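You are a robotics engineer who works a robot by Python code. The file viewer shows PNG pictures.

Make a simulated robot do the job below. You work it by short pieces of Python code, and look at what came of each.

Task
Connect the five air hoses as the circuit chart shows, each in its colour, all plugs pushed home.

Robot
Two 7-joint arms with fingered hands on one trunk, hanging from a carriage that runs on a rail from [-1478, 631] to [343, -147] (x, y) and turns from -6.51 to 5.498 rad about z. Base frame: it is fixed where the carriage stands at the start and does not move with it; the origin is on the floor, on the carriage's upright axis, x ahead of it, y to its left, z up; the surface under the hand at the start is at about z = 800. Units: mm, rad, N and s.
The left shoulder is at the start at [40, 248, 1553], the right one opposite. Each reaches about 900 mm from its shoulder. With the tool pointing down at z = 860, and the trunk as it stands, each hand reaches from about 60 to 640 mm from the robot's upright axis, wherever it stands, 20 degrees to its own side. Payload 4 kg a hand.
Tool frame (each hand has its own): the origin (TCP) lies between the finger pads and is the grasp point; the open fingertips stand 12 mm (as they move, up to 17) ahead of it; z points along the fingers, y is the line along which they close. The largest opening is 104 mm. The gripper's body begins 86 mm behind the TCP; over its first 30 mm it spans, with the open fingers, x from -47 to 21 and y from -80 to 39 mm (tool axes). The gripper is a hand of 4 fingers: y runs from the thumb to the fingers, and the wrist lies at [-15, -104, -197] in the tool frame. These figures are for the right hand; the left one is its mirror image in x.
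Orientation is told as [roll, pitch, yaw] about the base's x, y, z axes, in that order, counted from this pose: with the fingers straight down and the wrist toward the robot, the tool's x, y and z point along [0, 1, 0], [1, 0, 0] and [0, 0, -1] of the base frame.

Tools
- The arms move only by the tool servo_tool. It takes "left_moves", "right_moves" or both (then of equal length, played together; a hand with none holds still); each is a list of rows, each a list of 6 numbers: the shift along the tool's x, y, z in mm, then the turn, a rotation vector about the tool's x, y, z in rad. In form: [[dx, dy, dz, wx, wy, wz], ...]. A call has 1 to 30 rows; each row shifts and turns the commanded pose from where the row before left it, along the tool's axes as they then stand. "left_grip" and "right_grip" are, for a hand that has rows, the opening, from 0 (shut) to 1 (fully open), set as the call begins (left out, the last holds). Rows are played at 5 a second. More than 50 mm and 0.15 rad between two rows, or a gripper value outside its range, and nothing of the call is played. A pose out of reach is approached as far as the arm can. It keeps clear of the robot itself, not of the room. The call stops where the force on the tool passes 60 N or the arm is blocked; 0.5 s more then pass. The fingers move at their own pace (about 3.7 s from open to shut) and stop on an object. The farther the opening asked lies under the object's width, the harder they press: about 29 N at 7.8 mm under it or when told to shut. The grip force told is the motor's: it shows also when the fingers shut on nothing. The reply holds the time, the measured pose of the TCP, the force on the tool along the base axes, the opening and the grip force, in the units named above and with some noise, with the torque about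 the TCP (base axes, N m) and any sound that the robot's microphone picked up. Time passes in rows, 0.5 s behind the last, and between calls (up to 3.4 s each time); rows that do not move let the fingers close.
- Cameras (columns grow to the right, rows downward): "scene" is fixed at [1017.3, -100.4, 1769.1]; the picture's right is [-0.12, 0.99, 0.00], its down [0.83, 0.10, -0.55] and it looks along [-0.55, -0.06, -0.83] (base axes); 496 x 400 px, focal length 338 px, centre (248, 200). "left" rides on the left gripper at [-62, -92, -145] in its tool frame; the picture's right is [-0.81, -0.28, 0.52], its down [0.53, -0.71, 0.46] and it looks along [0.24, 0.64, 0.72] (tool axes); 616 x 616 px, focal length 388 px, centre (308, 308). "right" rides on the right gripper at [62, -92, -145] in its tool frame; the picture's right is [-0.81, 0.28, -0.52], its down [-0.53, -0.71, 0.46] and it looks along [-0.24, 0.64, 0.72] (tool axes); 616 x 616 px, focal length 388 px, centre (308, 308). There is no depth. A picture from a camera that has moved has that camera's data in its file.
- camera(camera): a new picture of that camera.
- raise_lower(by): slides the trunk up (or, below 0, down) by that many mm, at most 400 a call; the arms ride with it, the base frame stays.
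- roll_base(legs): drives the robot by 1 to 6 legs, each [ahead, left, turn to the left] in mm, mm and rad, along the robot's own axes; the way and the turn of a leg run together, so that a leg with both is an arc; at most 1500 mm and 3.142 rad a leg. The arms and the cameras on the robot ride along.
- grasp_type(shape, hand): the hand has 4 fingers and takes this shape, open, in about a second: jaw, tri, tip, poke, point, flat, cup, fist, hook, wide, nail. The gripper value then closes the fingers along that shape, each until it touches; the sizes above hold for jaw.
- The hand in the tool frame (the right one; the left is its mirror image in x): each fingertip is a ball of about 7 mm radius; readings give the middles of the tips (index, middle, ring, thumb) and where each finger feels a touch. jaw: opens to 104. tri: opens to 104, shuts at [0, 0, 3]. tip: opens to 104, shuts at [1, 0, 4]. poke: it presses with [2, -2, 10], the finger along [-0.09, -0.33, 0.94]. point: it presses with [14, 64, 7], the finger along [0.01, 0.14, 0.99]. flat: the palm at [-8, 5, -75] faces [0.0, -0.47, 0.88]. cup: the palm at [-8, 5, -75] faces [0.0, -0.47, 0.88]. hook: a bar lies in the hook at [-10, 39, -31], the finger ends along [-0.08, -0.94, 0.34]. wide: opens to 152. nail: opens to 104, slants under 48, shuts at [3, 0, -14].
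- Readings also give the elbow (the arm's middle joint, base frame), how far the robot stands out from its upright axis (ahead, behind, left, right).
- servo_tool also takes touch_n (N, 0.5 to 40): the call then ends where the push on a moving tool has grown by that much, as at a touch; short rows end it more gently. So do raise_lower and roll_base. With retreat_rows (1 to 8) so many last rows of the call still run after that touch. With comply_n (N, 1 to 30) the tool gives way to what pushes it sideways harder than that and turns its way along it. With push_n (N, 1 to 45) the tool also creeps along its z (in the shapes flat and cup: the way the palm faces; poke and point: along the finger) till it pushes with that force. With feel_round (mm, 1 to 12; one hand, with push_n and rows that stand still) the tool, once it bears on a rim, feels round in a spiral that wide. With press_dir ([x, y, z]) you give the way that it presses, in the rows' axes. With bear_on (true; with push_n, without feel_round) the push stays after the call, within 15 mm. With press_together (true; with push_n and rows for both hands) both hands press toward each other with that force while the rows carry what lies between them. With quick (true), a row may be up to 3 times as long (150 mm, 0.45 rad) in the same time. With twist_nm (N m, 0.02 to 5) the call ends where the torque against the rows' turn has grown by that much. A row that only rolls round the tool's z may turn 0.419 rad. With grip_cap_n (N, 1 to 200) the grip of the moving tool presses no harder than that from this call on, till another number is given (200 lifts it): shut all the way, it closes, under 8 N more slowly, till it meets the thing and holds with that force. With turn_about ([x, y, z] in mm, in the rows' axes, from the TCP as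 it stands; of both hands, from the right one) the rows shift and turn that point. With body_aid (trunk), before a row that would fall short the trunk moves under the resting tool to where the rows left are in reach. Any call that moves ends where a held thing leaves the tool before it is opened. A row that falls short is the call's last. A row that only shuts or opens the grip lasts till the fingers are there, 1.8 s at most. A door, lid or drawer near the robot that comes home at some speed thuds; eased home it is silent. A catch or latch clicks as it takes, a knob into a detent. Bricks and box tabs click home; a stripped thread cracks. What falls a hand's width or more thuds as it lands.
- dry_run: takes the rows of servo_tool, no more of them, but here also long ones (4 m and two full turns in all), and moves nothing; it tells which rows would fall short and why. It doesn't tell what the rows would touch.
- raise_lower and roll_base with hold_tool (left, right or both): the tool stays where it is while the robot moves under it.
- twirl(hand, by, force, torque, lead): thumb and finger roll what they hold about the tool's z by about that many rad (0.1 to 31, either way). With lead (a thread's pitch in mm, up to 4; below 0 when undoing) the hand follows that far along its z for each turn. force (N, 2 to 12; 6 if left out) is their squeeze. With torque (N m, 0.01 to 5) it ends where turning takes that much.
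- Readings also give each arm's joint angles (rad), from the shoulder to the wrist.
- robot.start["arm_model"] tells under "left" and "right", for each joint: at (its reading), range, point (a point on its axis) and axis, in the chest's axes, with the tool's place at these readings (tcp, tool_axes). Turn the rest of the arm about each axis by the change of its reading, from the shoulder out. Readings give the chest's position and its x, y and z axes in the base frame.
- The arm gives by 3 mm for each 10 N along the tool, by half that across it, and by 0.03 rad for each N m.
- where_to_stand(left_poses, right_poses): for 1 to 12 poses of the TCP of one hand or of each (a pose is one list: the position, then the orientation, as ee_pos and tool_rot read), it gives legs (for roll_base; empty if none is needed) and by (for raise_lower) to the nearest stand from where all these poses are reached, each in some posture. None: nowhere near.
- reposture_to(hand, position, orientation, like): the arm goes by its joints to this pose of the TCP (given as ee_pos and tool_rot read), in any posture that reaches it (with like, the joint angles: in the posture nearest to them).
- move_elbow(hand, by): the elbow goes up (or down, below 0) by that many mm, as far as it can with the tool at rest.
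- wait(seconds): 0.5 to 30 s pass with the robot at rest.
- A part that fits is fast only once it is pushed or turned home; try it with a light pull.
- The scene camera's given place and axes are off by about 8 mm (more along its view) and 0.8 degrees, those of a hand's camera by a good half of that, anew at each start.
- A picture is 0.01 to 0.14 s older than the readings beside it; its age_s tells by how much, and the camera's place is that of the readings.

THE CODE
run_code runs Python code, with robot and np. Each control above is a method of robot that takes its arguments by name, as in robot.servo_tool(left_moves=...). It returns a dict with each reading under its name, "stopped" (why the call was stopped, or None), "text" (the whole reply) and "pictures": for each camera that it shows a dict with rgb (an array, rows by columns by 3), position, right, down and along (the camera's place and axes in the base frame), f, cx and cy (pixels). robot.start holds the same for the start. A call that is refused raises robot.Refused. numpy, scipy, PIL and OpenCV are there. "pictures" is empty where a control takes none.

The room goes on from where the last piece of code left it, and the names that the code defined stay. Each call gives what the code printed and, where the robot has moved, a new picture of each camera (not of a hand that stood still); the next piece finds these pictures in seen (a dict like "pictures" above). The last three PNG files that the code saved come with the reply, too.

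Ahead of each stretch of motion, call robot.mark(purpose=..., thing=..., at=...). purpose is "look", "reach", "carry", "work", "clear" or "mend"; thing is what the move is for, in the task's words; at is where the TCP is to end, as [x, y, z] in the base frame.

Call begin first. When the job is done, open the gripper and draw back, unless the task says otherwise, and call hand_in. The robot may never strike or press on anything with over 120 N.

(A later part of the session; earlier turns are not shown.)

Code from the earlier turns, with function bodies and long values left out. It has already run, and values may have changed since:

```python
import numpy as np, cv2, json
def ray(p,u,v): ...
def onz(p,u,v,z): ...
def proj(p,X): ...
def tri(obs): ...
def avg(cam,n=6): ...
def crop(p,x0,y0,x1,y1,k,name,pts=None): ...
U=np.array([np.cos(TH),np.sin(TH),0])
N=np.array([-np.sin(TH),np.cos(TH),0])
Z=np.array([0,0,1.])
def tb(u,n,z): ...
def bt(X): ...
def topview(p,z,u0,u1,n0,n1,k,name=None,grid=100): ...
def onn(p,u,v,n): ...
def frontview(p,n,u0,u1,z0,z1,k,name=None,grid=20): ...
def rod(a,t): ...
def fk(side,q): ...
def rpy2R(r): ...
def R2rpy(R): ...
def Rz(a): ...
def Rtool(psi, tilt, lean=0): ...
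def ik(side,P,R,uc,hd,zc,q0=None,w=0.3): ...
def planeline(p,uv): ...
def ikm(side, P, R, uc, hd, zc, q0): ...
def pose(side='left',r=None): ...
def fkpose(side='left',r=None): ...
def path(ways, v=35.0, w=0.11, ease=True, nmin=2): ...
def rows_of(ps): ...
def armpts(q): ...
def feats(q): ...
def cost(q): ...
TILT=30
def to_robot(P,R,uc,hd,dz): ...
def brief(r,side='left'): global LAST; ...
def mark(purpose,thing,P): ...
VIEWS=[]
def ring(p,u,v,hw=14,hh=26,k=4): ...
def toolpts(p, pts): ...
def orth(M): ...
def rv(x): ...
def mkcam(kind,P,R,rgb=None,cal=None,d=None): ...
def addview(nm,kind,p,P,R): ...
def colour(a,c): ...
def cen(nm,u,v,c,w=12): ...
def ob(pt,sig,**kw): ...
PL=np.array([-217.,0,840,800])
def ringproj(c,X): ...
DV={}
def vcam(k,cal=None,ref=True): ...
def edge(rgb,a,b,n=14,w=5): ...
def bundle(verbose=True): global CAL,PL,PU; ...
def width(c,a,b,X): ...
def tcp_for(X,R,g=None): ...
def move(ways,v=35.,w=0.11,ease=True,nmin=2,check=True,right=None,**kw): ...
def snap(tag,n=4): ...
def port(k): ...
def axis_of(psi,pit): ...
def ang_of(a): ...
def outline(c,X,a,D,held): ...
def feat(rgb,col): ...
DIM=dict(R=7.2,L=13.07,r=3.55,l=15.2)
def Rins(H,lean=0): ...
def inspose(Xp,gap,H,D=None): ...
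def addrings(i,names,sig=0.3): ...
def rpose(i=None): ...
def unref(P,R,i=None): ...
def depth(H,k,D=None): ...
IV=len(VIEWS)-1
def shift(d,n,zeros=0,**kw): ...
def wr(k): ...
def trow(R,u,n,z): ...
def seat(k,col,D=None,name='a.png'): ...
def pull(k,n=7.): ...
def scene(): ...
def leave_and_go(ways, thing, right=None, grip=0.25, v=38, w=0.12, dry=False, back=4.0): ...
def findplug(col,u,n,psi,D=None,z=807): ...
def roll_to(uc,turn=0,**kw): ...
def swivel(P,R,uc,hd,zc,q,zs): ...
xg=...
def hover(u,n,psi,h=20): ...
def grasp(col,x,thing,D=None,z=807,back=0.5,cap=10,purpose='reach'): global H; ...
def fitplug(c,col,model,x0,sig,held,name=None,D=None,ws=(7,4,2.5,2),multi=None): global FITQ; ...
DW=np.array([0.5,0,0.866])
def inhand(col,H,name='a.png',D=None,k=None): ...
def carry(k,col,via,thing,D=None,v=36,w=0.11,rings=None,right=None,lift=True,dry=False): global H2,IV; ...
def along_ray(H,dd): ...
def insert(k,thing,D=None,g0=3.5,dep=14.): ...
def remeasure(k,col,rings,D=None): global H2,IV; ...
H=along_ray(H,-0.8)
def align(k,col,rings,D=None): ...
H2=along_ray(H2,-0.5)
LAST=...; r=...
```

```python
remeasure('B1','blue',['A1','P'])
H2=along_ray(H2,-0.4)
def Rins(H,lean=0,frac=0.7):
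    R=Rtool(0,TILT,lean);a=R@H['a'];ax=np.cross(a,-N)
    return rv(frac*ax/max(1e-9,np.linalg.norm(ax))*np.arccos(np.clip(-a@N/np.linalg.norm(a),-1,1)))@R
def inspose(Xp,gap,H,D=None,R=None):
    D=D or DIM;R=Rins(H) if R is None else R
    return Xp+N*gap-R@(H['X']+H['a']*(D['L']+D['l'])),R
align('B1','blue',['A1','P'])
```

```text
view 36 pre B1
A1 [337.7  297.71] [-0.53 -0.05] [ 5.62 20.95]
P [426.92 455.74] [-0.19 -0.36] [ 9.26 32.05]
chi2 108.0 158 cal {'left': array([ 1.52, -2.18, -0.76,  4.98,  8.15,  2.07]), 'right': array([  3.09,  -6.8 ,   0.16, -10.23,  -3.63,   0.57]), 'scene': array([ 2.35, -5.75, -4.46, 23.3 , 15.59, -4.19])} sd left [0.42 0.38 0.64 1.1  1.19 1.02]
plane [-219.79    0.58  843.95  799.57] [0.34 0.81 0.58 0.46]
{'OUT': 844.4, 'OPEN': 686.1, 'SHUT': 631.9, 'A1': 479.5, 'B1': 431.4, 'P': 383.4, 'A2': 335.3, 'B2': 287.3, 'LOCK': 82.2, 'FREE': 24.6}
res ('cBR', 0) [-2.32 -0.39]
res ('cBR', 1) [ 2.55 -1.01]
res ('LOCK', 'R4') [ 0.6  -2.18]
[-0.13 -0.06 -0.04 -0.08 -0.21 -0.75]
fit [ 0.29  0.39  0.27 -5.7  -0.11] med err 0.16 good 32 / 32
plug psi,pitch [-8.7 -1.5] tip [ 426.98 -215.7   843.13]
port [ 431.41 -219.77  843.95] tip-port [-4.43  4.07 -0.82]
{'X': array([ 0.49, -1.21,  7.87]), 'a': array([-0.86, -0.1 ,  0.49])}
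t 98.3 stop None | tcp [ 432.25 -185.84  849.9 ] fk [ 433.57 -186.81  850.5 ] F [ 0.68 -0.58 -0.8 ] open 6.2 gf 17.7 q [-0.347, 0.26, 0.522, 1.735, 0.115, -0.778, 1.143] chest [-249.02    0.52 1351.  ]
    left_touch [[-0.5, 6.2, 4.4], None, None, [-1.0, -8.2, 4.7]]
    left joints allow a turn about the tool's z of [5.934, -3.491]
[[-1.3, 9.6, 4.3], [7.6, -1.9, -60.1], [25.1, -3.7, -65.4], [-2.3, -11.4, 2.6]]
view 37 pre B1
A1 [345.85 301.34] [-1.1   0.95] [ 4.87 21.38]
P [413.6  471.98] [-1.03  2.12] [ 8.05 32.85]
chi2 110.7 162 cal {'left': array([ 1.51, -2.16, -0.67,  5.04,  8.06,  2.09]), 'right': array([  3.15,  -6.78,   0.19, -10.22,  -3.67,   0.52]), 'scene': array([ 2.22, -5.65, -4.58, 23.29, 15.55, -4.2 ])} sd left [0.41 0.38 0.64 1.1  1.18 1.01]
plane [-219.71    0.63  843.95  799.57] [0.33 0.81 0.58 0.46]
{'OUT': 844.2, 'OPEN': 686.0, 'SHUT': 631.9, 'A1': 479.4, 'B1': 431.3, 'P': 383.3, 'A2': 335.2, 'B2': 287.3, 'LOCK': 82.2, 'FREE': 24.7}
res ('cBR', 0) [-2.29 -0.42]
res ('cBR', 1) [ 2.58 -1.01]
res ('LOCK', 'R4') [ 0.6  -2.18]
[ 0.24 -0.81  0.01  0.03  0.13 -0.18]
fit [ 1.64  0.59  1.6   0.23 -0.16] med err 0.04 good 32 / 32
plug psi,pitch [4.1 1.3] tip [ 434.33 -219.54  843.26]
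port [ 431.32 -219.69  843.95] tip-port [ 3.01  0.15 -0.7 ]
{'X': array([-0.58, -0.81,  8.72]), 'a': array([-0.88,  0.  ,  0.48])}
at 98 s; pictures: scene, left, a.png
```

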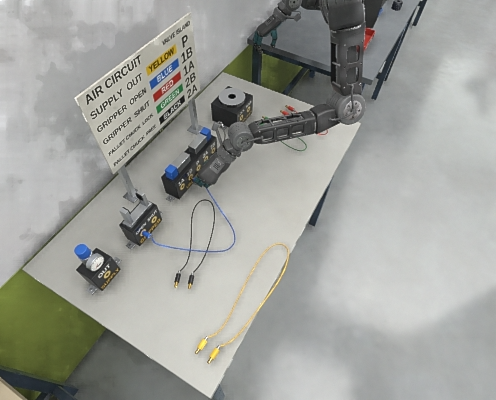

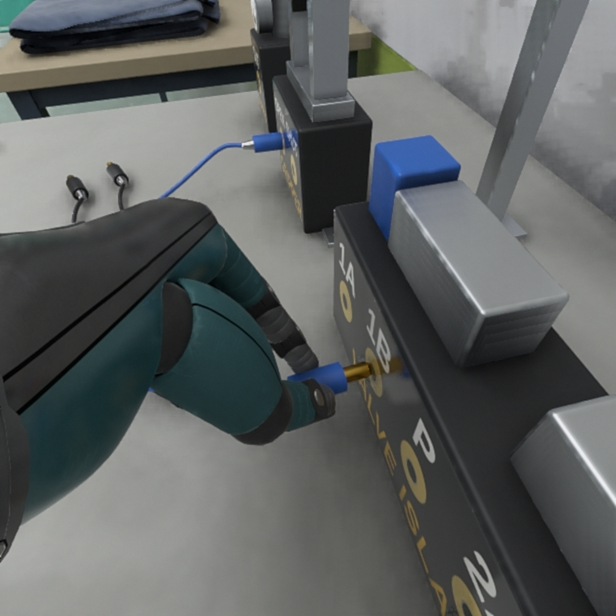

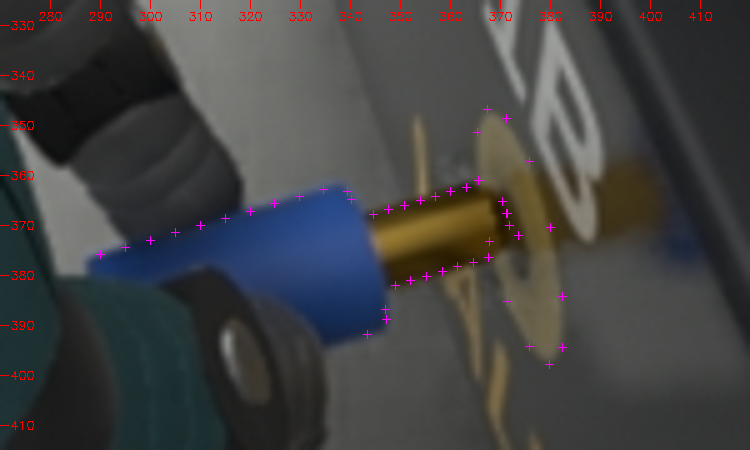

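```python
P,R=pose()
rows=[trow(R,-1.5,0,0.2),trow(R,-1.3,-0.3,0.2),trow(R,0,-1,0)]+[trow(R,0,-2.5,0)]*5
r=robot.servo_tool(left_moves=rows,touch_n=5);brief(r);print(depth(H2,'B1'),r['left_fingertips'])
c=snap('in B1');crop(c,280,330,410,410,5,'a.png')
```

```text
t 100.0 stop stopped in row 6 (left hand): the force on the tool changed by as much as was asked; the commanded pose now lies on the row's line, as far along as the tool got | tcp [ 432.14 -189.15  849.6 ] fk [ 432.46 -188.09  850.86] F [0.66 2.78 0.7 ] open 6.0 gf 18.4 q [-0.342, 0.255, 0.52, 1.738, 0.106, -0.785, 1.143] chest [-248.86    0.91 1351.  ]
    left_touch [[0.7, 6.3, 4.9], None, None, [2.7, -8.3, 4.0]]
    left joints allow a turn about the tool's z of [5.934, -3.491]
    stopped in row 6 (left hand) the force on the tool changed by as much as was asked; the commanded pose now lies on the row's line, as far along as the tool got
[ 2.91 -3.15 -1.03] [[-1.3, 9.6, 4.3], [7.6, -1.9, -60.1], [25.1, -3.7, -65.4], [0.9, -12.4, 3.0]]
view 38 in B1
at 100 s; pictures: scene, a.png
```

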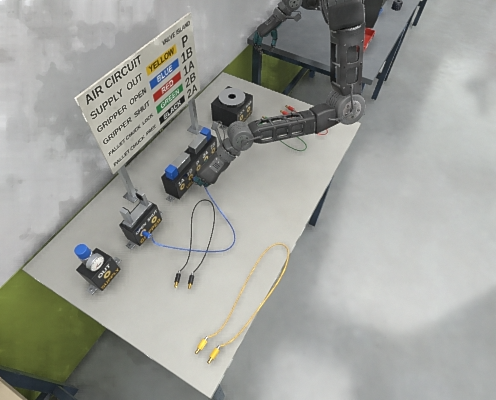

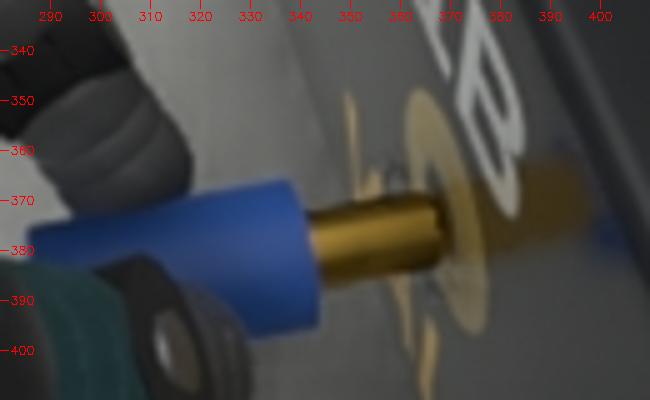

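```python
print(proj(c,[port('B1'),port('B1')+U,port('B1')+Z,port('B1')+N])-proj(c,port('B1')))
def feel(k,rad=4,f=7,D=None):
    P,R=pose()
    r=robot.servo_tool(left_moves=[[0]*6]*3,push_n=f,feel_round=rad,press_dir=[float(v) for v in R.T@(-N)]);brief(r);d=depth(H2,k,D);print(d,r['left_fingertips']);print(r['text'][-350:])
    c=snap('felt '+k);crop(c,280,330,410,410,5,'a.png');return d
d=feel('B1')
```

```text
[[ 0.    0.  ]
 [-0.65 -1.71]
 [ 0.15 -1.12]
 [-1.98  0.43]]
t 104.0 stop stopped in row 3 (left hand): it sank and bears again, or is held from two sides; the commanded pose is now the measured one | tcp [ 432.21 -196.95  852.  ] fk [ 431.75 -197.    851.36] F [0.75 2.82 1.6 ] open 6.4 gf 17.7 q [-0.316, 0.248, 0.511, 1.731, 0.084, -0.799, 1.143] chest [-248.9     1.01 1351.  ]
    left_mean force [1.71, 3.6, 0.47]
    left_touch [[0.1, 6.6, 5.1], None, None, [0.8, -8.0, 4.3]]
    right_mean force [0.05, 0.05, 0.14]
    left joints allow a turn about the tool's z of [5.934, -3.316]
    the left tool went since the first touch [-3.7, -7.8, 0.7]
    stopped in row 3 (left hand) it sank and bears again, or is held from two sides; the commanded pose is now the measured one
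[  3.08 -10.92   1.21] [[-1.3, 9.6, 4.3], [7.6, -1.9, -60.1], [25.1, -3.7, -65.4], [0.0, -12.5, 2.1]]
290.0]
robot x, y, heading: [-230.5, 101.8, -1.633]
stands out: [431.0, 207.0, 632.0, 402.0]
chest position: [-228.5, 98.7, 1351.0]
chest axes: [[-0.0608, -0.9981, -0.0005], [0.9981, -0.0608, 0.0003], [-0.0003, -0.0005, 1.0]]
stopped in row 3 (left hand): it sank and bears again, or is held from two sides; the commanded pose is now the measured one
view 39 felt B1
at 104 s; pictures: scene, left, a.png
```

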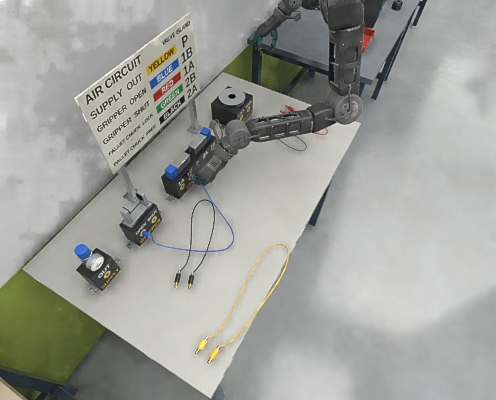

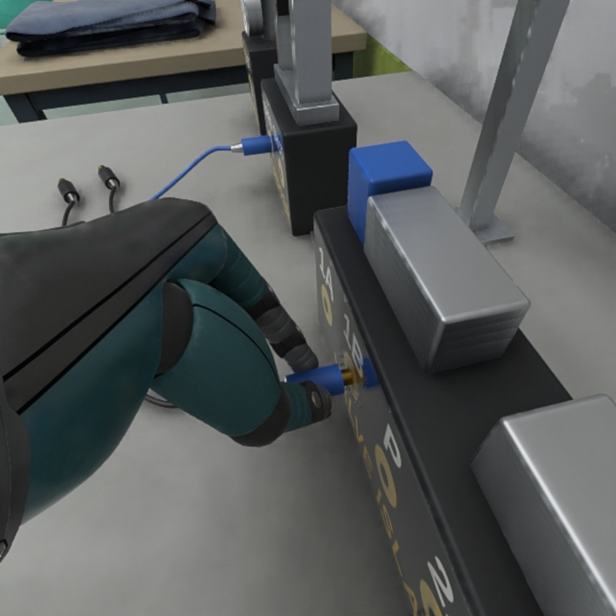

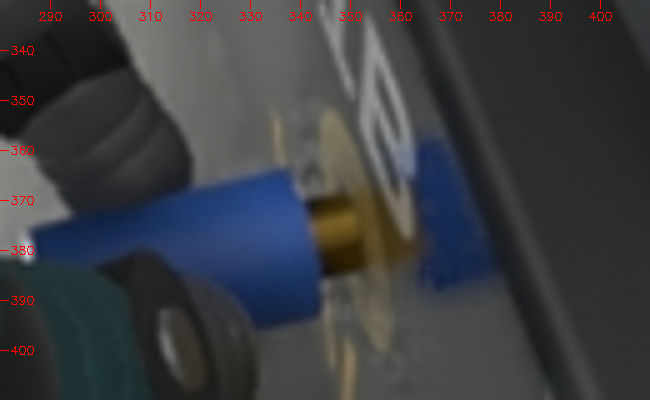

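```python
MID=np.array([0,-0.3,3.5])
def behind(k,D=None,gap=4.5):
    D=D or DIM;P,R=pose();Rb=Rtool(0,TILT)
    F=bt(LAST.get('left_mean force',LAST['left_contact_force']))
    Pt=unref(port(k)+N*(gap+2*D['L']+7.5)+Z*0.3-Rb@MID,Rb,IV)[0]
    rows=[[0.]*6]*4+rows_of(path([(P-N*0.8*F[1],R),(Pt,Rb)],v=8,w=0.06))
    r=robot.servo_tool(left_moves=rows,left_grip=0.2);brief(r)
    c=snap('behind '+k);P,R=pose();m=P+DV.get(IV,np.zeros(6))[:3]+R@MID;e=bt(m-port(k));print('pinch - port',e)
    crop(c,280,330,410,410,5,'a.png',proj(c,[port(k),m]));return e
def home(k,e,d=21,D=None):
    D=D or DIM;P,R=pose()
    rows=[trow(R,-e[0]/2*0.7,0,(0.3-e[2])/2*0.7)]*2+[[0.]*6]*4+[trow(R,-0.1,-(d+e[1]-12-2*D['L'])/7,0)]*7+[[0.]*6]*2
    r=robot.servo_tool(left_moves=rows,left_grip=0.0,grip_cap_n=200,touch_n=28);brief(r);wr(k)
    c=snap('home '+k);crop(c,280,330,410,410,5,'b.png');return r
mark('work','second blue hose plug home in valve port 1B',port('B1')+tb(0,34,3))
e=behind('B1')
```

```text
t 107.0 stop None | tcp [ 431.03 -177.12  847.1 ] fk [ 430.47 -178.09  847.22] F [ 0.77 -0.54  0.2 ] open 23.8 gf 0.0 q [-0.4, 0.302, 0.52, 1.73, 0.22, -0.728, 1.077] chest [-249.07    0.39 1351.  ]
    left joints allow a turn about the tool's z of [5.76, -3.491]
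view 40 behind B1
pinch - port [-0.05 40.18  0.13]
at 107 s; pictures: scene, left, a.png
```

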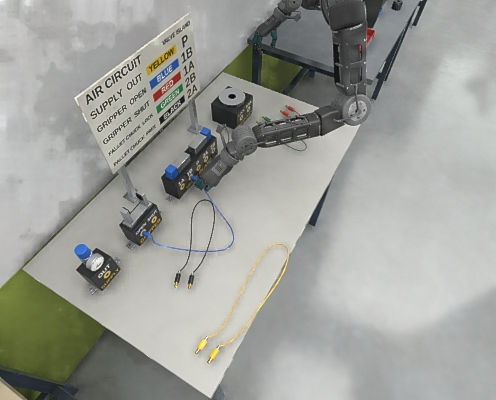

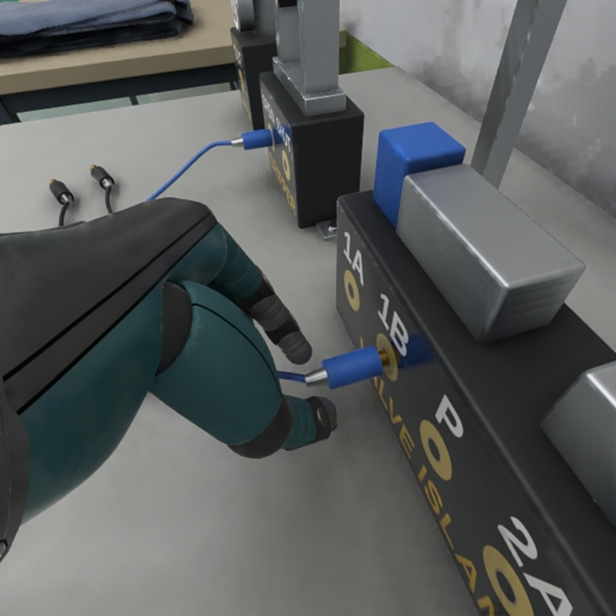

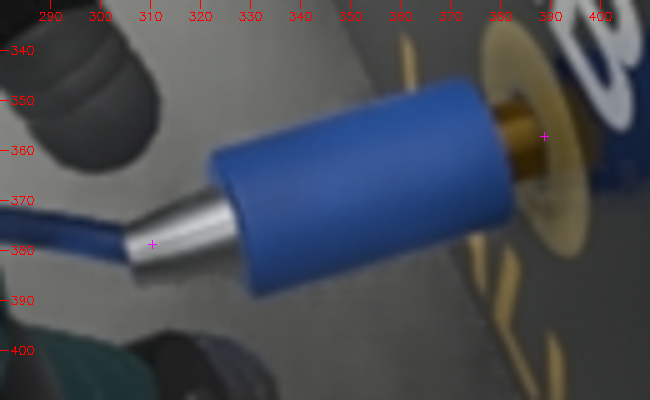

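```python
r=home('B1',e,d=20)
```

```text
t 111.3 stop None | tcp [ 432.54 -180.93  848.2 ] fk [ 431.75 -181.35  848.13] F [ 2.01 26.09  5.5 ] open 0.0 gf 29.2 q [-0.363, 0.295, 0.511, 1.719, 0.185, -0.756, 1.082] chest [-249.96    4.25 1352.1 ]
    left_mean force [11.16, 24.09, 4.83]
    left_touch [[-2.5, 3.3, 6.4], None, None, [4.1, -3.6, 4.1]]
    right_mean force [0.1, -0.05, -0.16]
    left joints allow a turn about the tool's z of [5.934, -3.316]
F [ 0.8  26.54  4.83] M at hole (Nmm) [174.  51. 188.] tips [-1.0, 6.2, 4.9] [4.2, -8.5, 2.0]
view 41 home B1
at 111 s; pictures: scene, right, left, b.png
```

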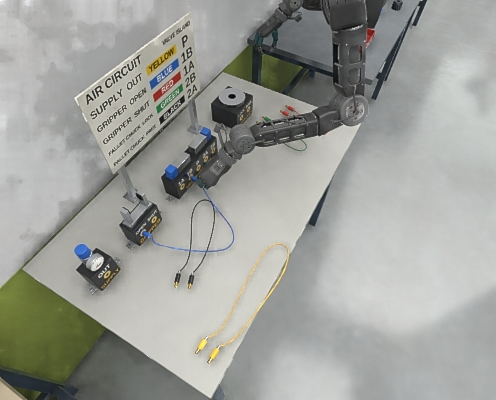

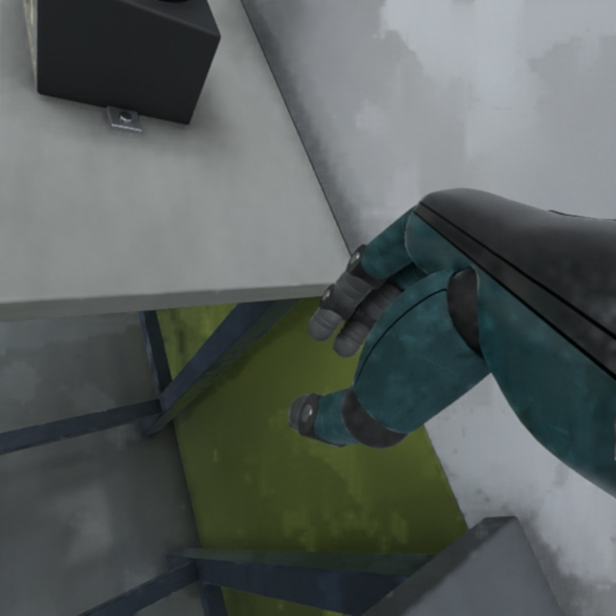

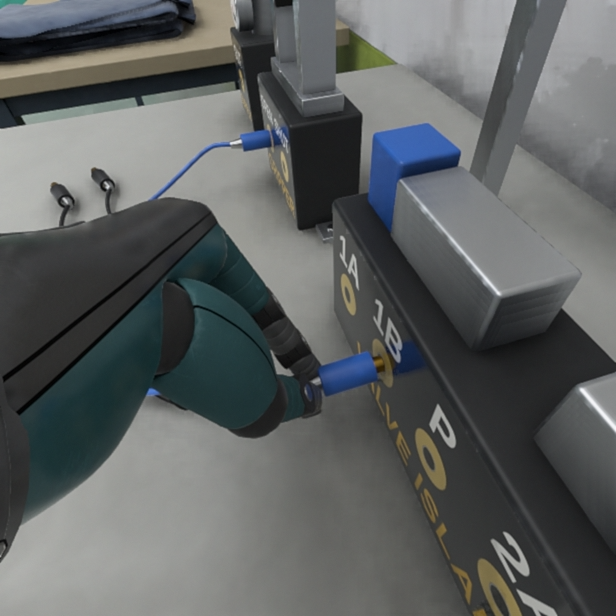

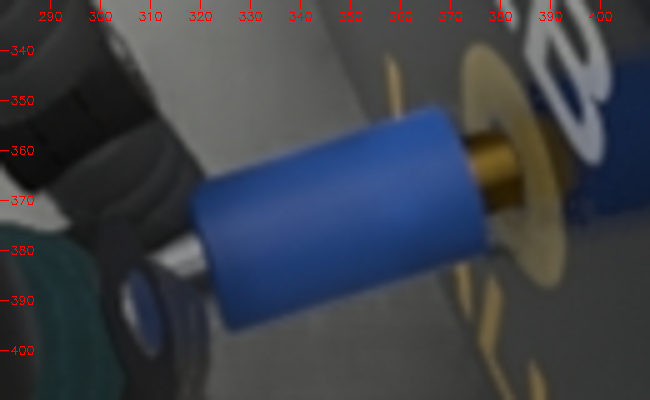

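```python
r=shift(tb(-2.6,0,1.8),2,2);wr('B1')
c=snap('home B1');crop(c,280,330,410,410,5,'b.png')
```

```text
t 112.6 stop None | tcp [ 430.88 -186.97  850.7 ] fk [ 431.45 -187.2   849.97] F [ 4.65 21.45  4.5 ] open 0.0 gf 19.6 q [-0.358, 0.288, 0.508, 1.726, 0.175, -0.757, 1.086] chest [-248.49    3.36 1351.2 ]
    left_mean force [12.99, 17.34, 4.01]
    left_touch [[-2.1, 4.4, 4.9], None, None, [3.9, -3.4, 4.4]]
    right_mean force [0.03, -0.15, -0.29]
    left joints allow a turn about the tool's z of [5.934, -3.316]
    heard snap
F [ 5.13 21.05  4.01] M at hole (Nmm) [ 96.  63. -63.] tips [-1.0, 6.2, 4.9] [4.2, -8.5, 2.0]
view 42 home B1
at 113 s; pictures: scene, left, b.png
```

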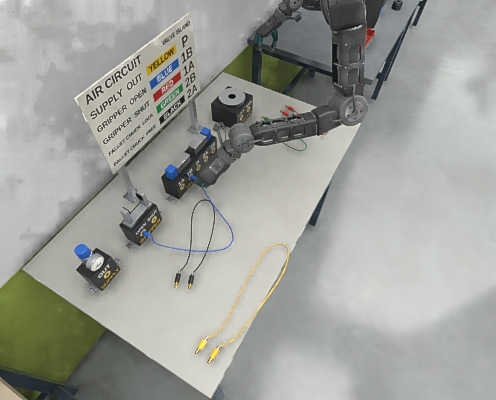

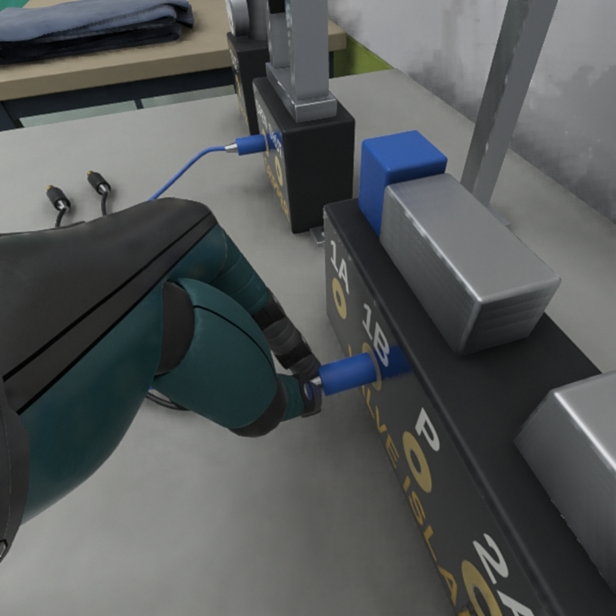

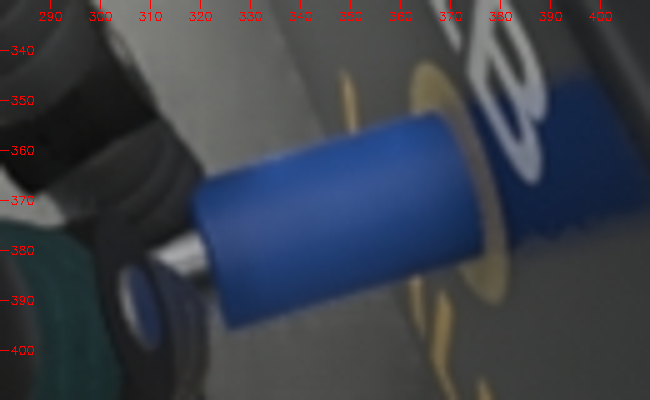

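```python
def tug(k,extra=6.):
    P,R=pose();F=bt(LAST.get('left_mean force',LAST['left_contact_force']));d=F[1]*0.8
    rows=[trow(R,F[0]*0.4/3,d/3,0)]*3+[trow(R,0,extra/2,0)]*2+[[0.]*6]*2
    r=robot.servo_tool(left_moves=rows);brief(r);wr(k)
    c=snap('tug '+k);crop(c,280,330,410,410,5,'a.png');return r
r=tug('B1')
```

```text
t 114.5 stop None | tcp [ 428.78 -178.73  851.7 ] fk [ 429.15 -180.04  850.9 ] F [ 2.22 -1.88  3.8 ] open 0.0 gf 5.9 q [-0.405, 0.297, 0.525, 1.74, 0.23, -0.723, 1.068] chest [-249.29   -0.9  1351.2 ]
    left_mean force [1.79, -2.63, 2.88]
    right_mean force [-0.12, 0.12, 0.12]
    left joints allow a turn about the tool's z of [5.76, -3.491]
F [ 2.68 -1.72  2.88] M at hole (Nmm) [114.  25. -99.] tips [-2.8, -1.1, 2.3] [1.2, -10.4, 3.0]
view 43 tug B1
at 115 s; pictures: scene, right, left, a.png
```

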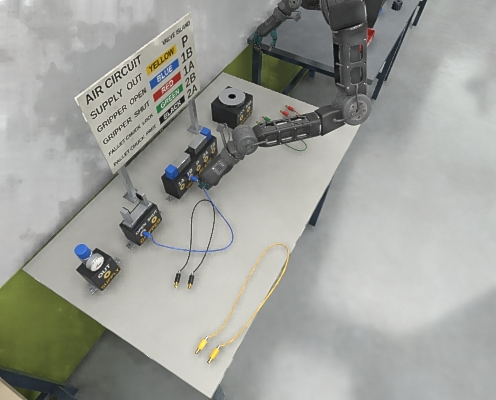

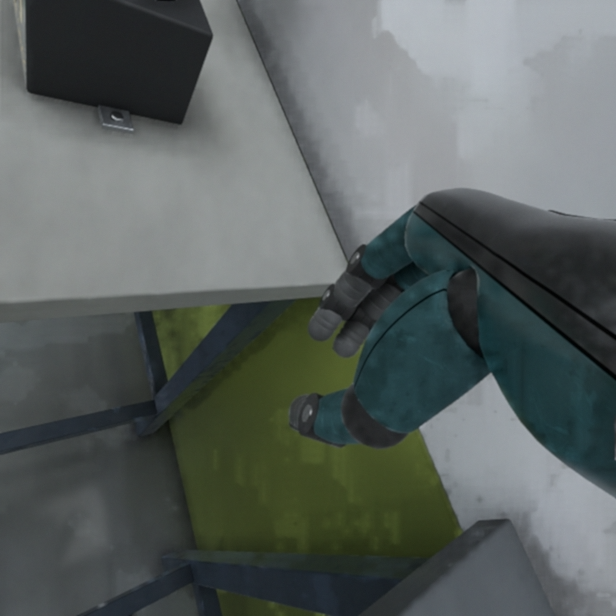

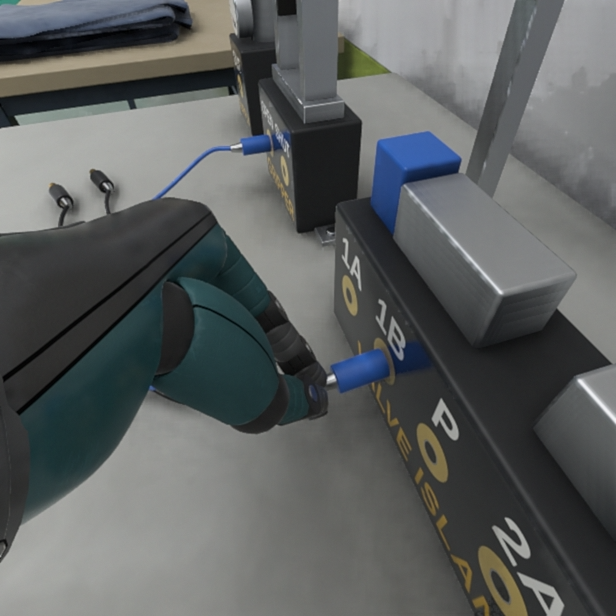

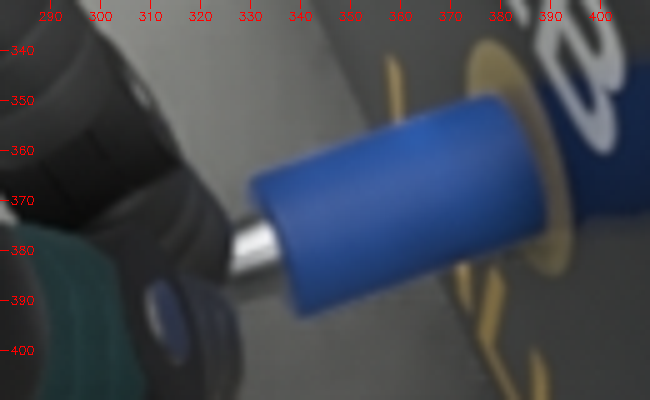

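```python
def check(k,D=None,n=6.):
    D=D or DIM;P,R=pose();F=bt(LAST.get('left_mean force',LAST['left_contact_force']))
    d=max(0,F[1])*0.8
    # unload while the fingers open, then forward to the barrel's middle
    pre=[trow(R,F[0]*0.4/3,d/3,0)]*3+[[0.]*6]*(3 if d>3 else 1)
    Pt=unref(port(k)+N*(D['L']+3.5)-Z*0.3-R@MID,R,IV)[0]
    rows=pre+rows_of(path([(P-Z*0.3*F[2],R),(Pt,R)],v=8))
    r=robot.servo_tool(left_moves=rows,left_grip=0.22);brief(r)
    P,R=pose();e=bt(P+DV.get(IV,np.zeros(6))[:3]+R@MID-port(k));print('pinch - port',e)
    assert abs(e[0])<5 and abs(e[2])<5 and 9<e[1]<23
    fix=trow(R,-e[0]*0.35,0,(-0.3-e[2])*0.35)
    r=robot.servo_tool(left_moves=[fix]*2+[[0]*6]*5+[trow(R,0,n/3,0)]*3+[[0]*6]*2,left_grip=0.0);brief(r);wr(k)
    c=snap('pull '+k);crop(c,280,330,410,410,5,'a.png')
check('B1')
```

```text
t 120.0 stop None | tcp [ 432.83 -198.64  845.3 ] fk [ 431.12 -200.15  844.37] F [ 0.64 -0.49  0.8 ] open 24.4 gf 0.1 q [-0.337, 0.291, 0.499, 1.693, 0.187, -0.735, 1.072] chest [-249.85   -0.6  1351.2 ]
    left joints allow a turn about the tool's z of [5.934, -3.316]
pinch - port [ 1.75 18.65 -1.67]
t 123.3 stop None | tcp [ 431.05 -197.55  844.6 ] fk [ 431.64 -198.38  845.19] F [ 0.41 -6.57  0.8 ] open 9.1 gf 28.7 q [-0.346, 0.29, 0.503, 1.698, 0.19, -0.728, 1.07] chest [-249.21   -1.08 1351.3 ]
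    left_mean force [-1.35, -6.57, 0.29]
    left_touch [[-2.1, 7.3, 2.0], None, None, [-1.9, -7.9, 0.9]]
    right_mean force [0.02, -0.59, 0.42]
    left joints allow a turn about the tool's z of [5.76, -3.316]
F [ 1.34 -6.57  0.29] M at hole (Nmm) [ 33. -23. -45.] tips [-1.1, 10.0, 4.2] [-1.3, -11.0, 2.5]
view 44 pull B1
at 123 s; pictures: scene, left, a.png
```

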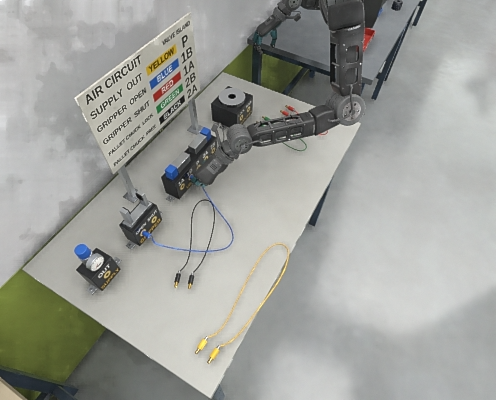

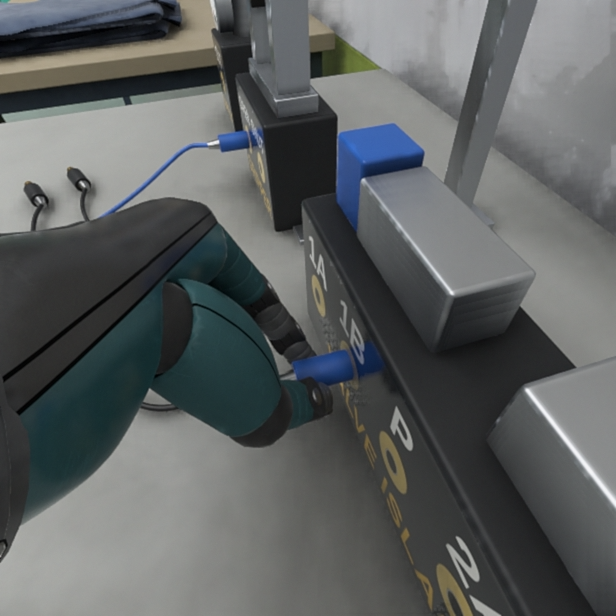

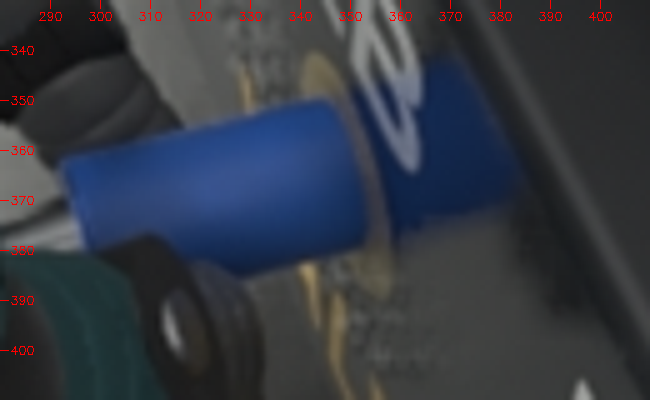

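```python
for i,uvs in [(29,[(109,181),(147,168)]),(37,[(77,188),(118,175)])]:
    c=vcam(i)
    for uv in uvs:
        X=bt(onz(c,*uv,807));fitplug(c,'black',lambda x:(tb(x[0],x[1],799.8+x[3]),axis_of(x[2],0),dict(DIM,R=x[3])),[X[0],X[1],112,7],np.array([8,8,15,2]),False,'a.png',ws=(4,3,2,2))
c=vcam('L0')
for uv in [(499.5,226),(470.5,232)]:
    X=bt(onz(c,*uv,807));fitplug(c,'yellow',lambda x:(tb(x[0],x[1],799.8+x[3]),axis_of(x[2],0),dict(DIM,R=x[3])),[X[0],X[1],90,7.5],np.array([8,8,15,2]),False,'b.png',ws=(3,2,2))
cs=scene();topview(cs,805,-150,950,-260,220,1.3,'c.png',50)
```

```text
fit [726.62 -15.42 113.02   6.59] med err 0.19 good 23 / 45
fit [744.18 -51.81 112.62   6.61] med err 0.17 good 25 / 45
fit [728.21 -14.69 112.69   6.7 ] med err 0.21 good 24 / 45
fit [746.7  -51.37 112.84   6.28] med err 0.18 good 24 / 45
fit [859.28 113.19  86.61   6.94] med err 0.22 good 40 / 45
fit [861.92 154.21  86.64   7.  ] med err 0.16 good 38 / 45
at 123 s; pictures: a.png, b.png, c.png
```

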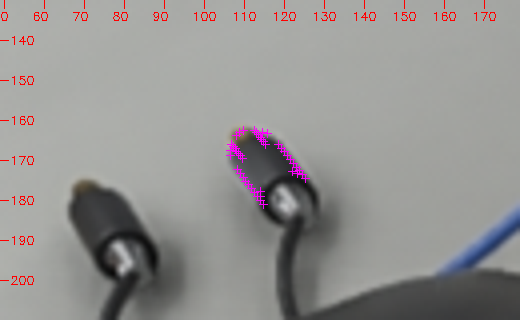

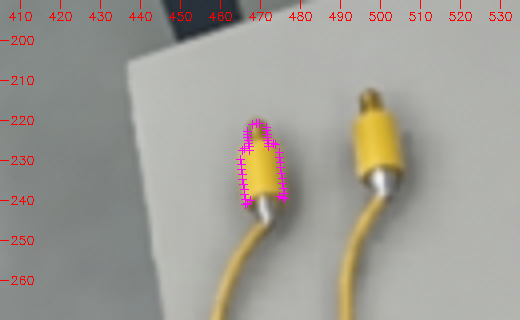

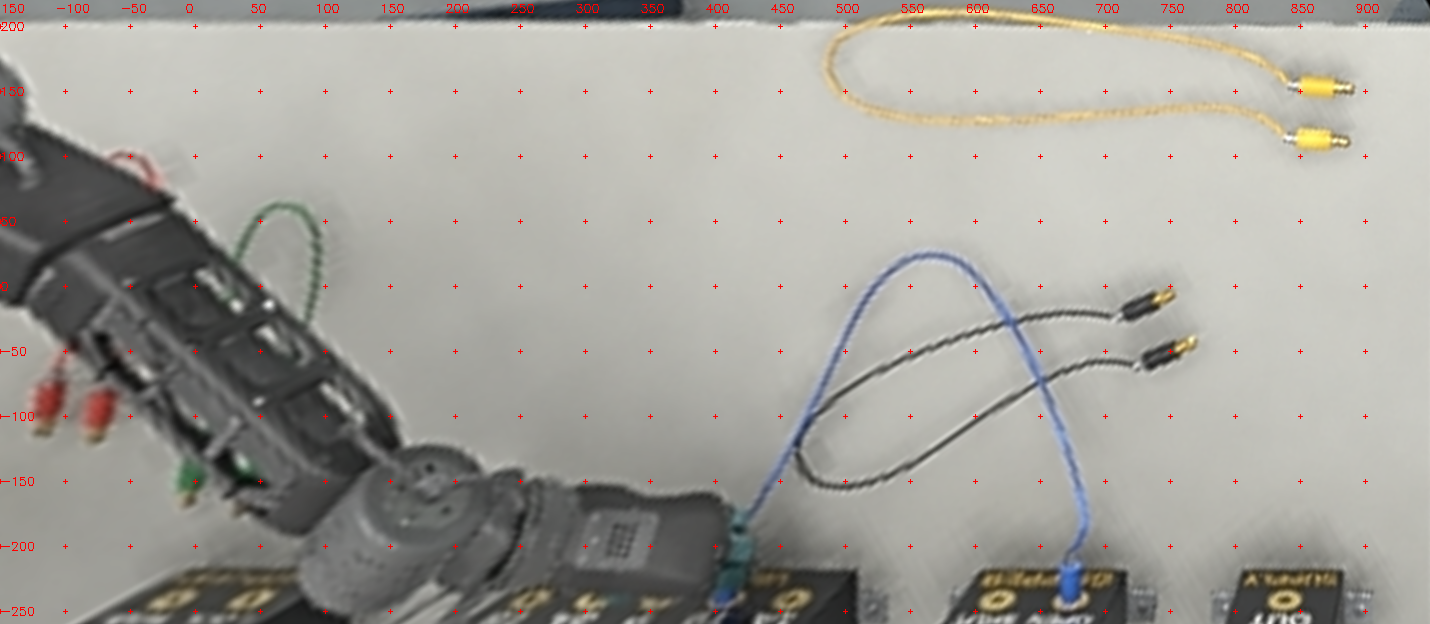

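```python
LEAN=0.8
r=leave_and_go([(tb(240,-150,885),Rtool(-4,TILT)),hover(55,-147,-9,50),hover(*xg[:3])],'green hose plug',grip=0.23)
x=findplug('green',*xg[:3]);print(r['left_fingertips'])
```

```text
19 rows every row is in reach

t 127.5 stop None | tcp [  41.6  -148.82  835.3 ] fk [  43.73 -150.72  834.87] F [ 0.34 -0.29 -0.4 ] open 24.5 gf 0.1 q [-0.962, 0.234, -0.288, 2.203, -0.942, -0.833, 2.091] chest [-248.46   -1.31 1351.9 ]
    left joints allow a turn about the tool's z of [2.443, -0.873]
view 45 over green
fit [  40.79 -148.13   -9.33] med err 0.16 good 26 / 32
[[0.0, 20.4, 4.1], [8.5, -4.2, -48.3], [25.2, -6.8, -54.4], [0.0, -20.2, 3.3]]
at 128 s; pictures: scene, left, a.png
```

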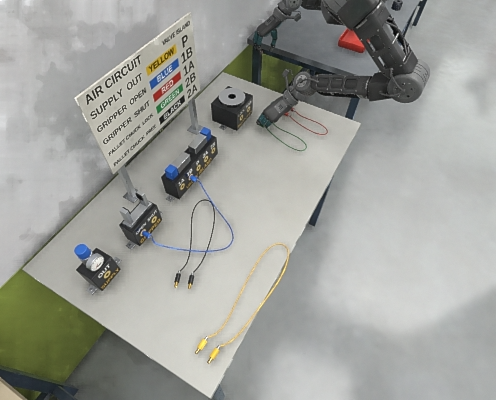

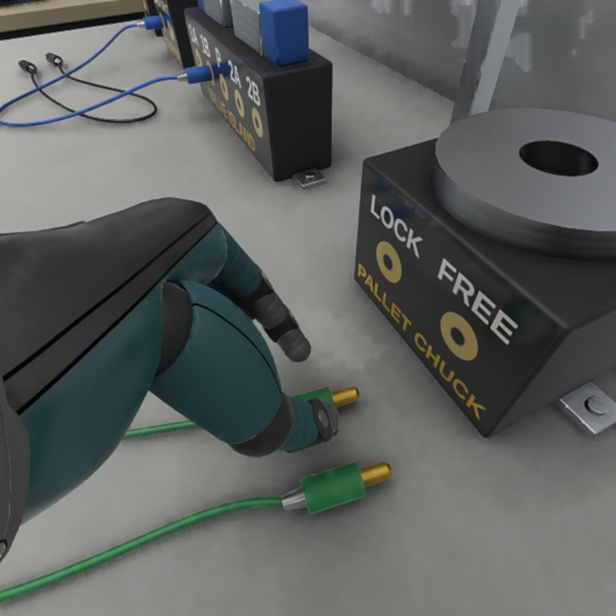

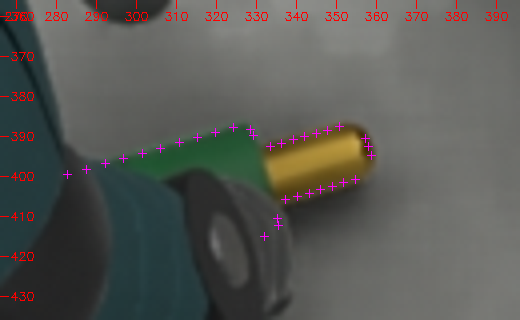

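```python
i=len(VIEWS)-1;addrings(i,['LOCK','FREE','B2','A2']);bundle(False)
x=fitplug(vcam(i),'green',lambda x:(tb(x[0],x[1],807),axis_of(x[2],0)),x,np.array([8,8,15]),True)
X=bt(onz(vcam(i),333,488,807));xg2=fitplug(vcam(i),'green',lambda x:(tb(x[0],x[1],807),axis_of(x[2],0)),[X[0],X[1],-9],np.array([8,8,15]),False)
def grasp(col,x,thing,D=None,z=807,back=0.5,cap=200,purpose='reach'):
    global H
    R=Rtool(x[2],TILT,LEAN);X=tb(x[0],x[1],805.)-axis_of(x[2],0)*back
    w=unref(tcp_for(X,R),R);mark(purpose,thing,w[0]+[0,0,3])
    r=move([w],v=5,touch_n=4)
    P,R=pose();tc=[t for t in (r.get('left_touch') or []) if t];print('bench at',[bt(P+R@t) for t in tc])
    r=robot.servo_tool(left_moves=[trow(R,0,0,-0.5)]*3+[[0]*6]*5,left_grip=0.0,grip_cap_n=cap);brief(r);print(r['left_fingertips'])
    c=snap('gripped '+col)
    y=fitplug(c,col,lambda x:(tb(x[0],x[1],z),axis_of(x[2],0)),x,np.array([5,5,12]),True,'a.png',D,multi=2)
    P,R=pose();H=dict(X=R.T@(tb(y[0],y[1],z)-P),a=R.T@axis_of(y[2],0));print(H,'depth',H['X']@DW)
grasp('green',x,'green hose plug')
```

```text
LOCK [388.93 261.93] [ 0.43 -0.72] [10.98 21.83]
FREE [459.16 336.29] [1.81 0.31] [15.46 27.23]
B2 [257.39 122.4 ] [ 0.09 -0.37] [ 4.24 15.34]
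A2 [239.42 103.37] [ 0.14 -0.18] [ 3.64 14.59]
chi2 115.8 170 cal {'left': array([ 1.53, -2.22, -0.66,  5.22,  8.14,  2.01]), 'right': array([ 2.76, -6.98,  0.19, -9.77, -3.93,  0.58]), 'scene': array([ 2.58, -5.66, -4.73, 23.68, 15.61, -4.17])} sd left [0.41 0.37 0.63 1.04 1.13 0.97]
plane [-219.74    0.78  844.01  799.6 ] [0.32 0.76 0.57 0.46]
{'OUT': 844.2, 'OPEN': 686.0, 'SHUT': 631.8, 'A1': 479.3, 'B1': 431.3, 'P': 383.2, 'A2': 335.2, 'B2': 287.2, 'LOCK': 82.1, 'FREE': 24.1}
res ('cBR', 0) [-2.29 -0.39]
res ('cBR', 1) [ 2.61 -0.97]
res ('OUT', 1) [-0.05  0.61]
res ('LOCK', 'R4') [ 0.56 -2.45]
res ('FREE', 'R4') [-0.27  2.25]
fit [  40.66 -147.87   -9.14] med err 0.14 good 26 / 32
fit [   0.37 -141.21   -9.84] med err 0.2 good 44 / 45
t 129.6 stop stopped in row 8 (left hand): the force on the tool changed by as much as was asked; the commanded pose now lies on the row's line, as far along as the tool got | tcp [  42.18 -147.38  811.9 ] fk [  43.93 -148.45  812.62] F [-0.16 -0.39  0.  ] open 24.5 gf 0.1 q [-0.939, 0.215, -0.281, 2.129, -0.969, -0.794, 2.128] chest [-248.28   -1.23 1351.8 ]
    left_touch [None, None, None, [5.1, -21.9, 12.2]]
    left joints allow a turn about the tool's z of [2.618, -0.873]
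    stopped in row 8 (left hand) the force on the tool changed by as much as was asked; the commanded pose now lies on the row's line, as far along as the tool got
bench at [array([  20.12, -145.43,  799.09])]
t 132.1 stop None | tcp [  41.88 -147.18  813.1 ] fk [  43.29 -148.13  812.74] F [-0.79  0.32  4.9 ] open 9.2 gf 28.8 q [-0.942, 0.22, -0.281, 2.129, -0.97, -0.785, 2.129] chest [-248.05   -1.24 1351.9 ]
    left_mean force [0.43, 0.05, 4.25]
    left_touch [[-1.1, 6.9, 4.1], None, None, [0.9, -7.1, 2.8]]
    right_mean force [0.06, -0.13, 0.12]
    left joints allow a turn about the tool's z of [2.618, -0.873]
[[-0.9, 10.5, 4.4], [7.1, -1.8, -58.4], [24.6, -3.5, -65.7], [-0.8, -12.1, 2.2]]
view 46 gripped green
fit [  42.25 -148.48  -15.55] med err 0.19 good 32 / 32
{'X': array([2.  , 0.66, 5.88]), 'a': array([-0.86, -0.1 ,  0.5 ])} depth 6.095306950784288
at 132 s; pictures: scene, left, a.png
```

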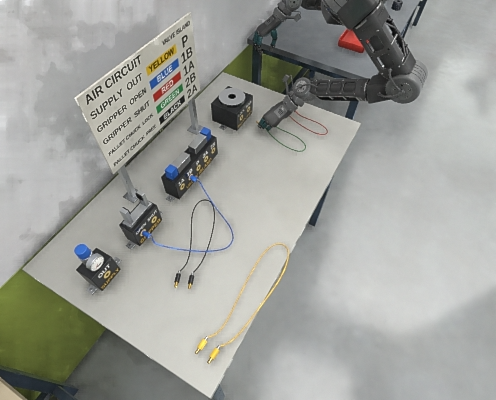

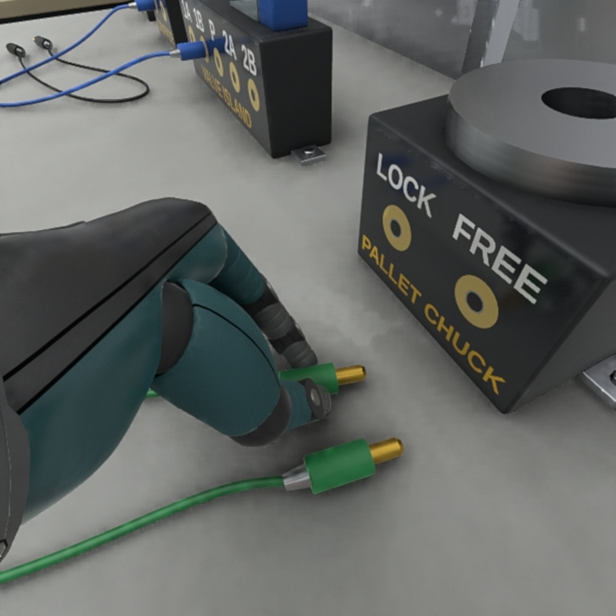

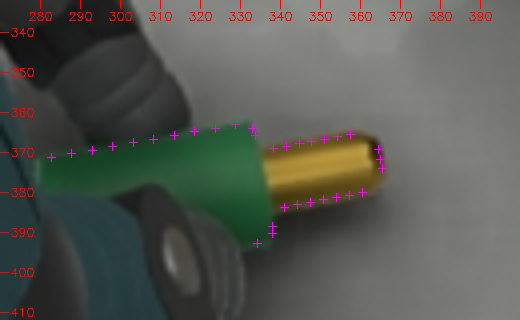

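```python
carry('B2','green',[(tb(170,-145,852),None)],'green hose plug to valve port 2B',rings=['B2','A2','P'])
```

```text
13 rows every row is in reach

t 135.2 stop None | tcp [ 288.24 -178.63  846.8 ] fk [ 288.9  -180.32  847.6 ] F [-0.28 -0.12  0.2 ] open 12.0 gf 13.1 q [-0.73, 0.559, 0.115, 2.053, -0.257, -0.867, 1.957] chest [-248.32   -1.14 1351.5 ]
    left_touch [[-1.2, 6.6, 3.7], None, None, [-1.0, -6.8, 2.8]]
    left joints allow a turn about the tool's z of [5.585, -2.269]
[[-1.0, 12.0, 4.0], [7.1, -1.8, -58.4], [24.6, -3.5, -65.7], [-2.4, -11.9, 1.3]]
view 47 pre B2
B2 [388.23 360.74] [-0.39  0.46] [ 7.82 25.03]
A2 [353.73 292.31] [-0.37  0.09] [ 5.96 21.13]
P [327.8  241.07] [-0.31  0.08] [ 4.69 18.97]
chi2 116.3 176 cal {'left': array([ 1.53, -2.2 , -0.63,  5.23,  8.13,  2.01]), 'right': array([ 2.79, -6.99,  0.19, -9.77, -3.91,  0.57]), 'scene': array([ 2.55, -5.66, -4.73, 23.66, 15.62, -4.16])} sd left [0.41 0.36 0.63 1.04 1.12 0.97]
plane [-219.72    0.74  844.01  799.6 ] [0.31 0.76 0.57 0.46]
{'OUT': 844.2, 'OPEN': 686.0, 'SHUT': 631.8, 'A1': 479.3, 'B1': 431.2, 'P': 383.2, 'A2': 335.2, 'B2': 287.2, 'LOCK': 82.1, 'FREE': 24.1}
res ('cBR', 0) [-2.28 -0.4 ]
res ('cBR', 1) [ 2.61 -0.96]
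res ('OUT', 1) [-0.04  0.62]
res ('LOCK', 'R4') [ 0.56 -2.45]
res ('FREE', 'R4') [-0.28  2.24]
[ 0.01 -0.26 -0.03  0.08  0.19  0.1 ]
fit [ 0.71 -0.35  3.28  2.61  0.18] med err 0.21 good 32 / 32
plug psi,pitch [3.3 2.7] tip [ 290.47 -208.91  842.33]
port [ 287.19 -219.81  844.01] tip-port [ 3.29 10.89 -1.68]
{'X': array([1.21, 0.45, 5.93]), 'a': array([-0.89,  0.05,  0.45])}
at 135 s; pictures: scene, left, a.png
```

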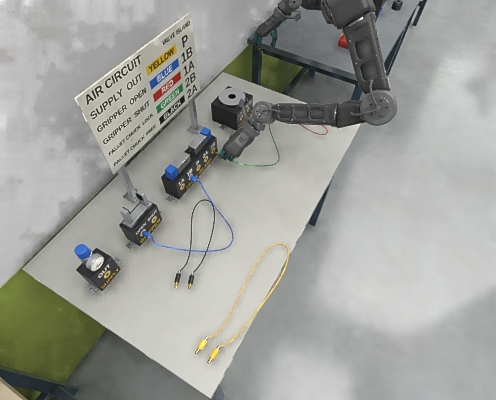

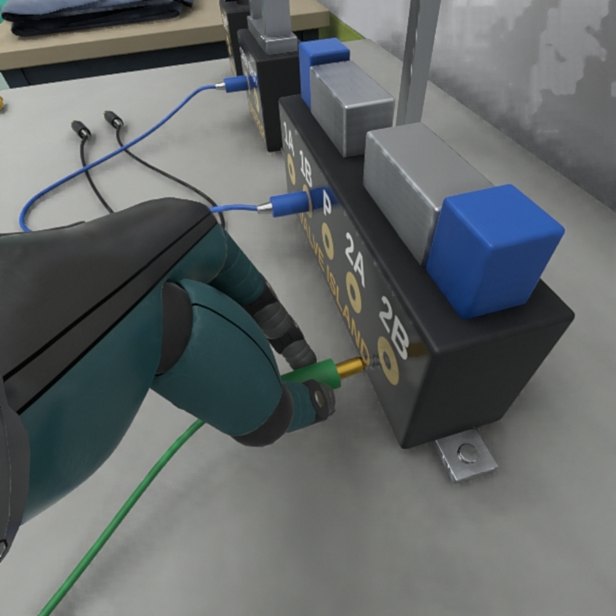

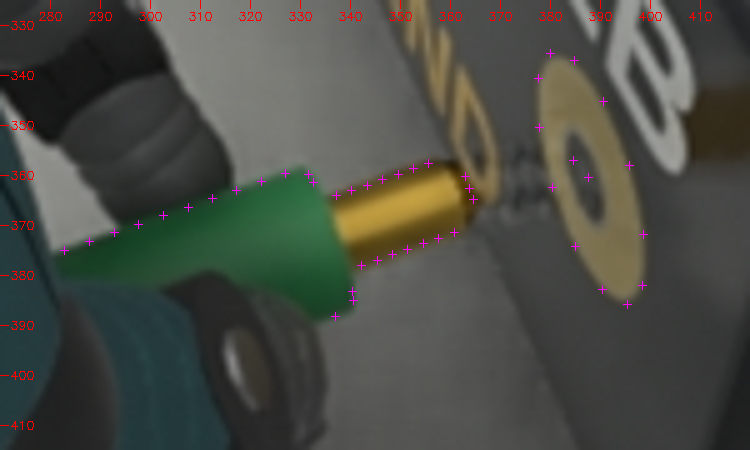

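```python
import io,contextlib
_bundle=bundle
def bundle(v=False):
    b=io.StringIO()
    with contextlib.redirect_stdout(b): _bundle(v)
    print(b.getvalue().split('cal')[0],PL)
def blend(H,f=0.4):
    a=H['a'].copy();a[1]+=f*(-0.025-a[1]);return dict(X=H['X'],a=a/np.linalg.norm(a))
H2=blend(H2)
d=insert('B2','green hose plug into valve port 2B')
```

```text
t 137.4 stop stopped in row 9 (left hand): the force on the tool changed by as much as was asked; the commanded pose now lies on the row's line, as far along as the tool got | tcp [ 285.65 -191.92  850.3 ] fk [ 286.35 -192.15  850.64] F [0.55 2.52 0.3 ] open 10.8 gf 21.4 q [-0.682, 0.588, 0.082, 2.056, -0.223, -0.927, 1.923] chest [-247.91    0.45 1351.2 ]
    left_touch [[-1.2, 8.1, 4.8], None, None, [1.6, -6.0, 3.4]]
    left joints allow a turn about the tool's z of [5.76, -2.094]
    stopped in row 9 (left hand) the force on the tool changed by as much as was asked; the commanded pose now lies on the row's line, as far along as the tool got
depth [-0.71 -2.3   0.92]
view 48 in B2
at 137 s; pictures: scene, left, a.png
```

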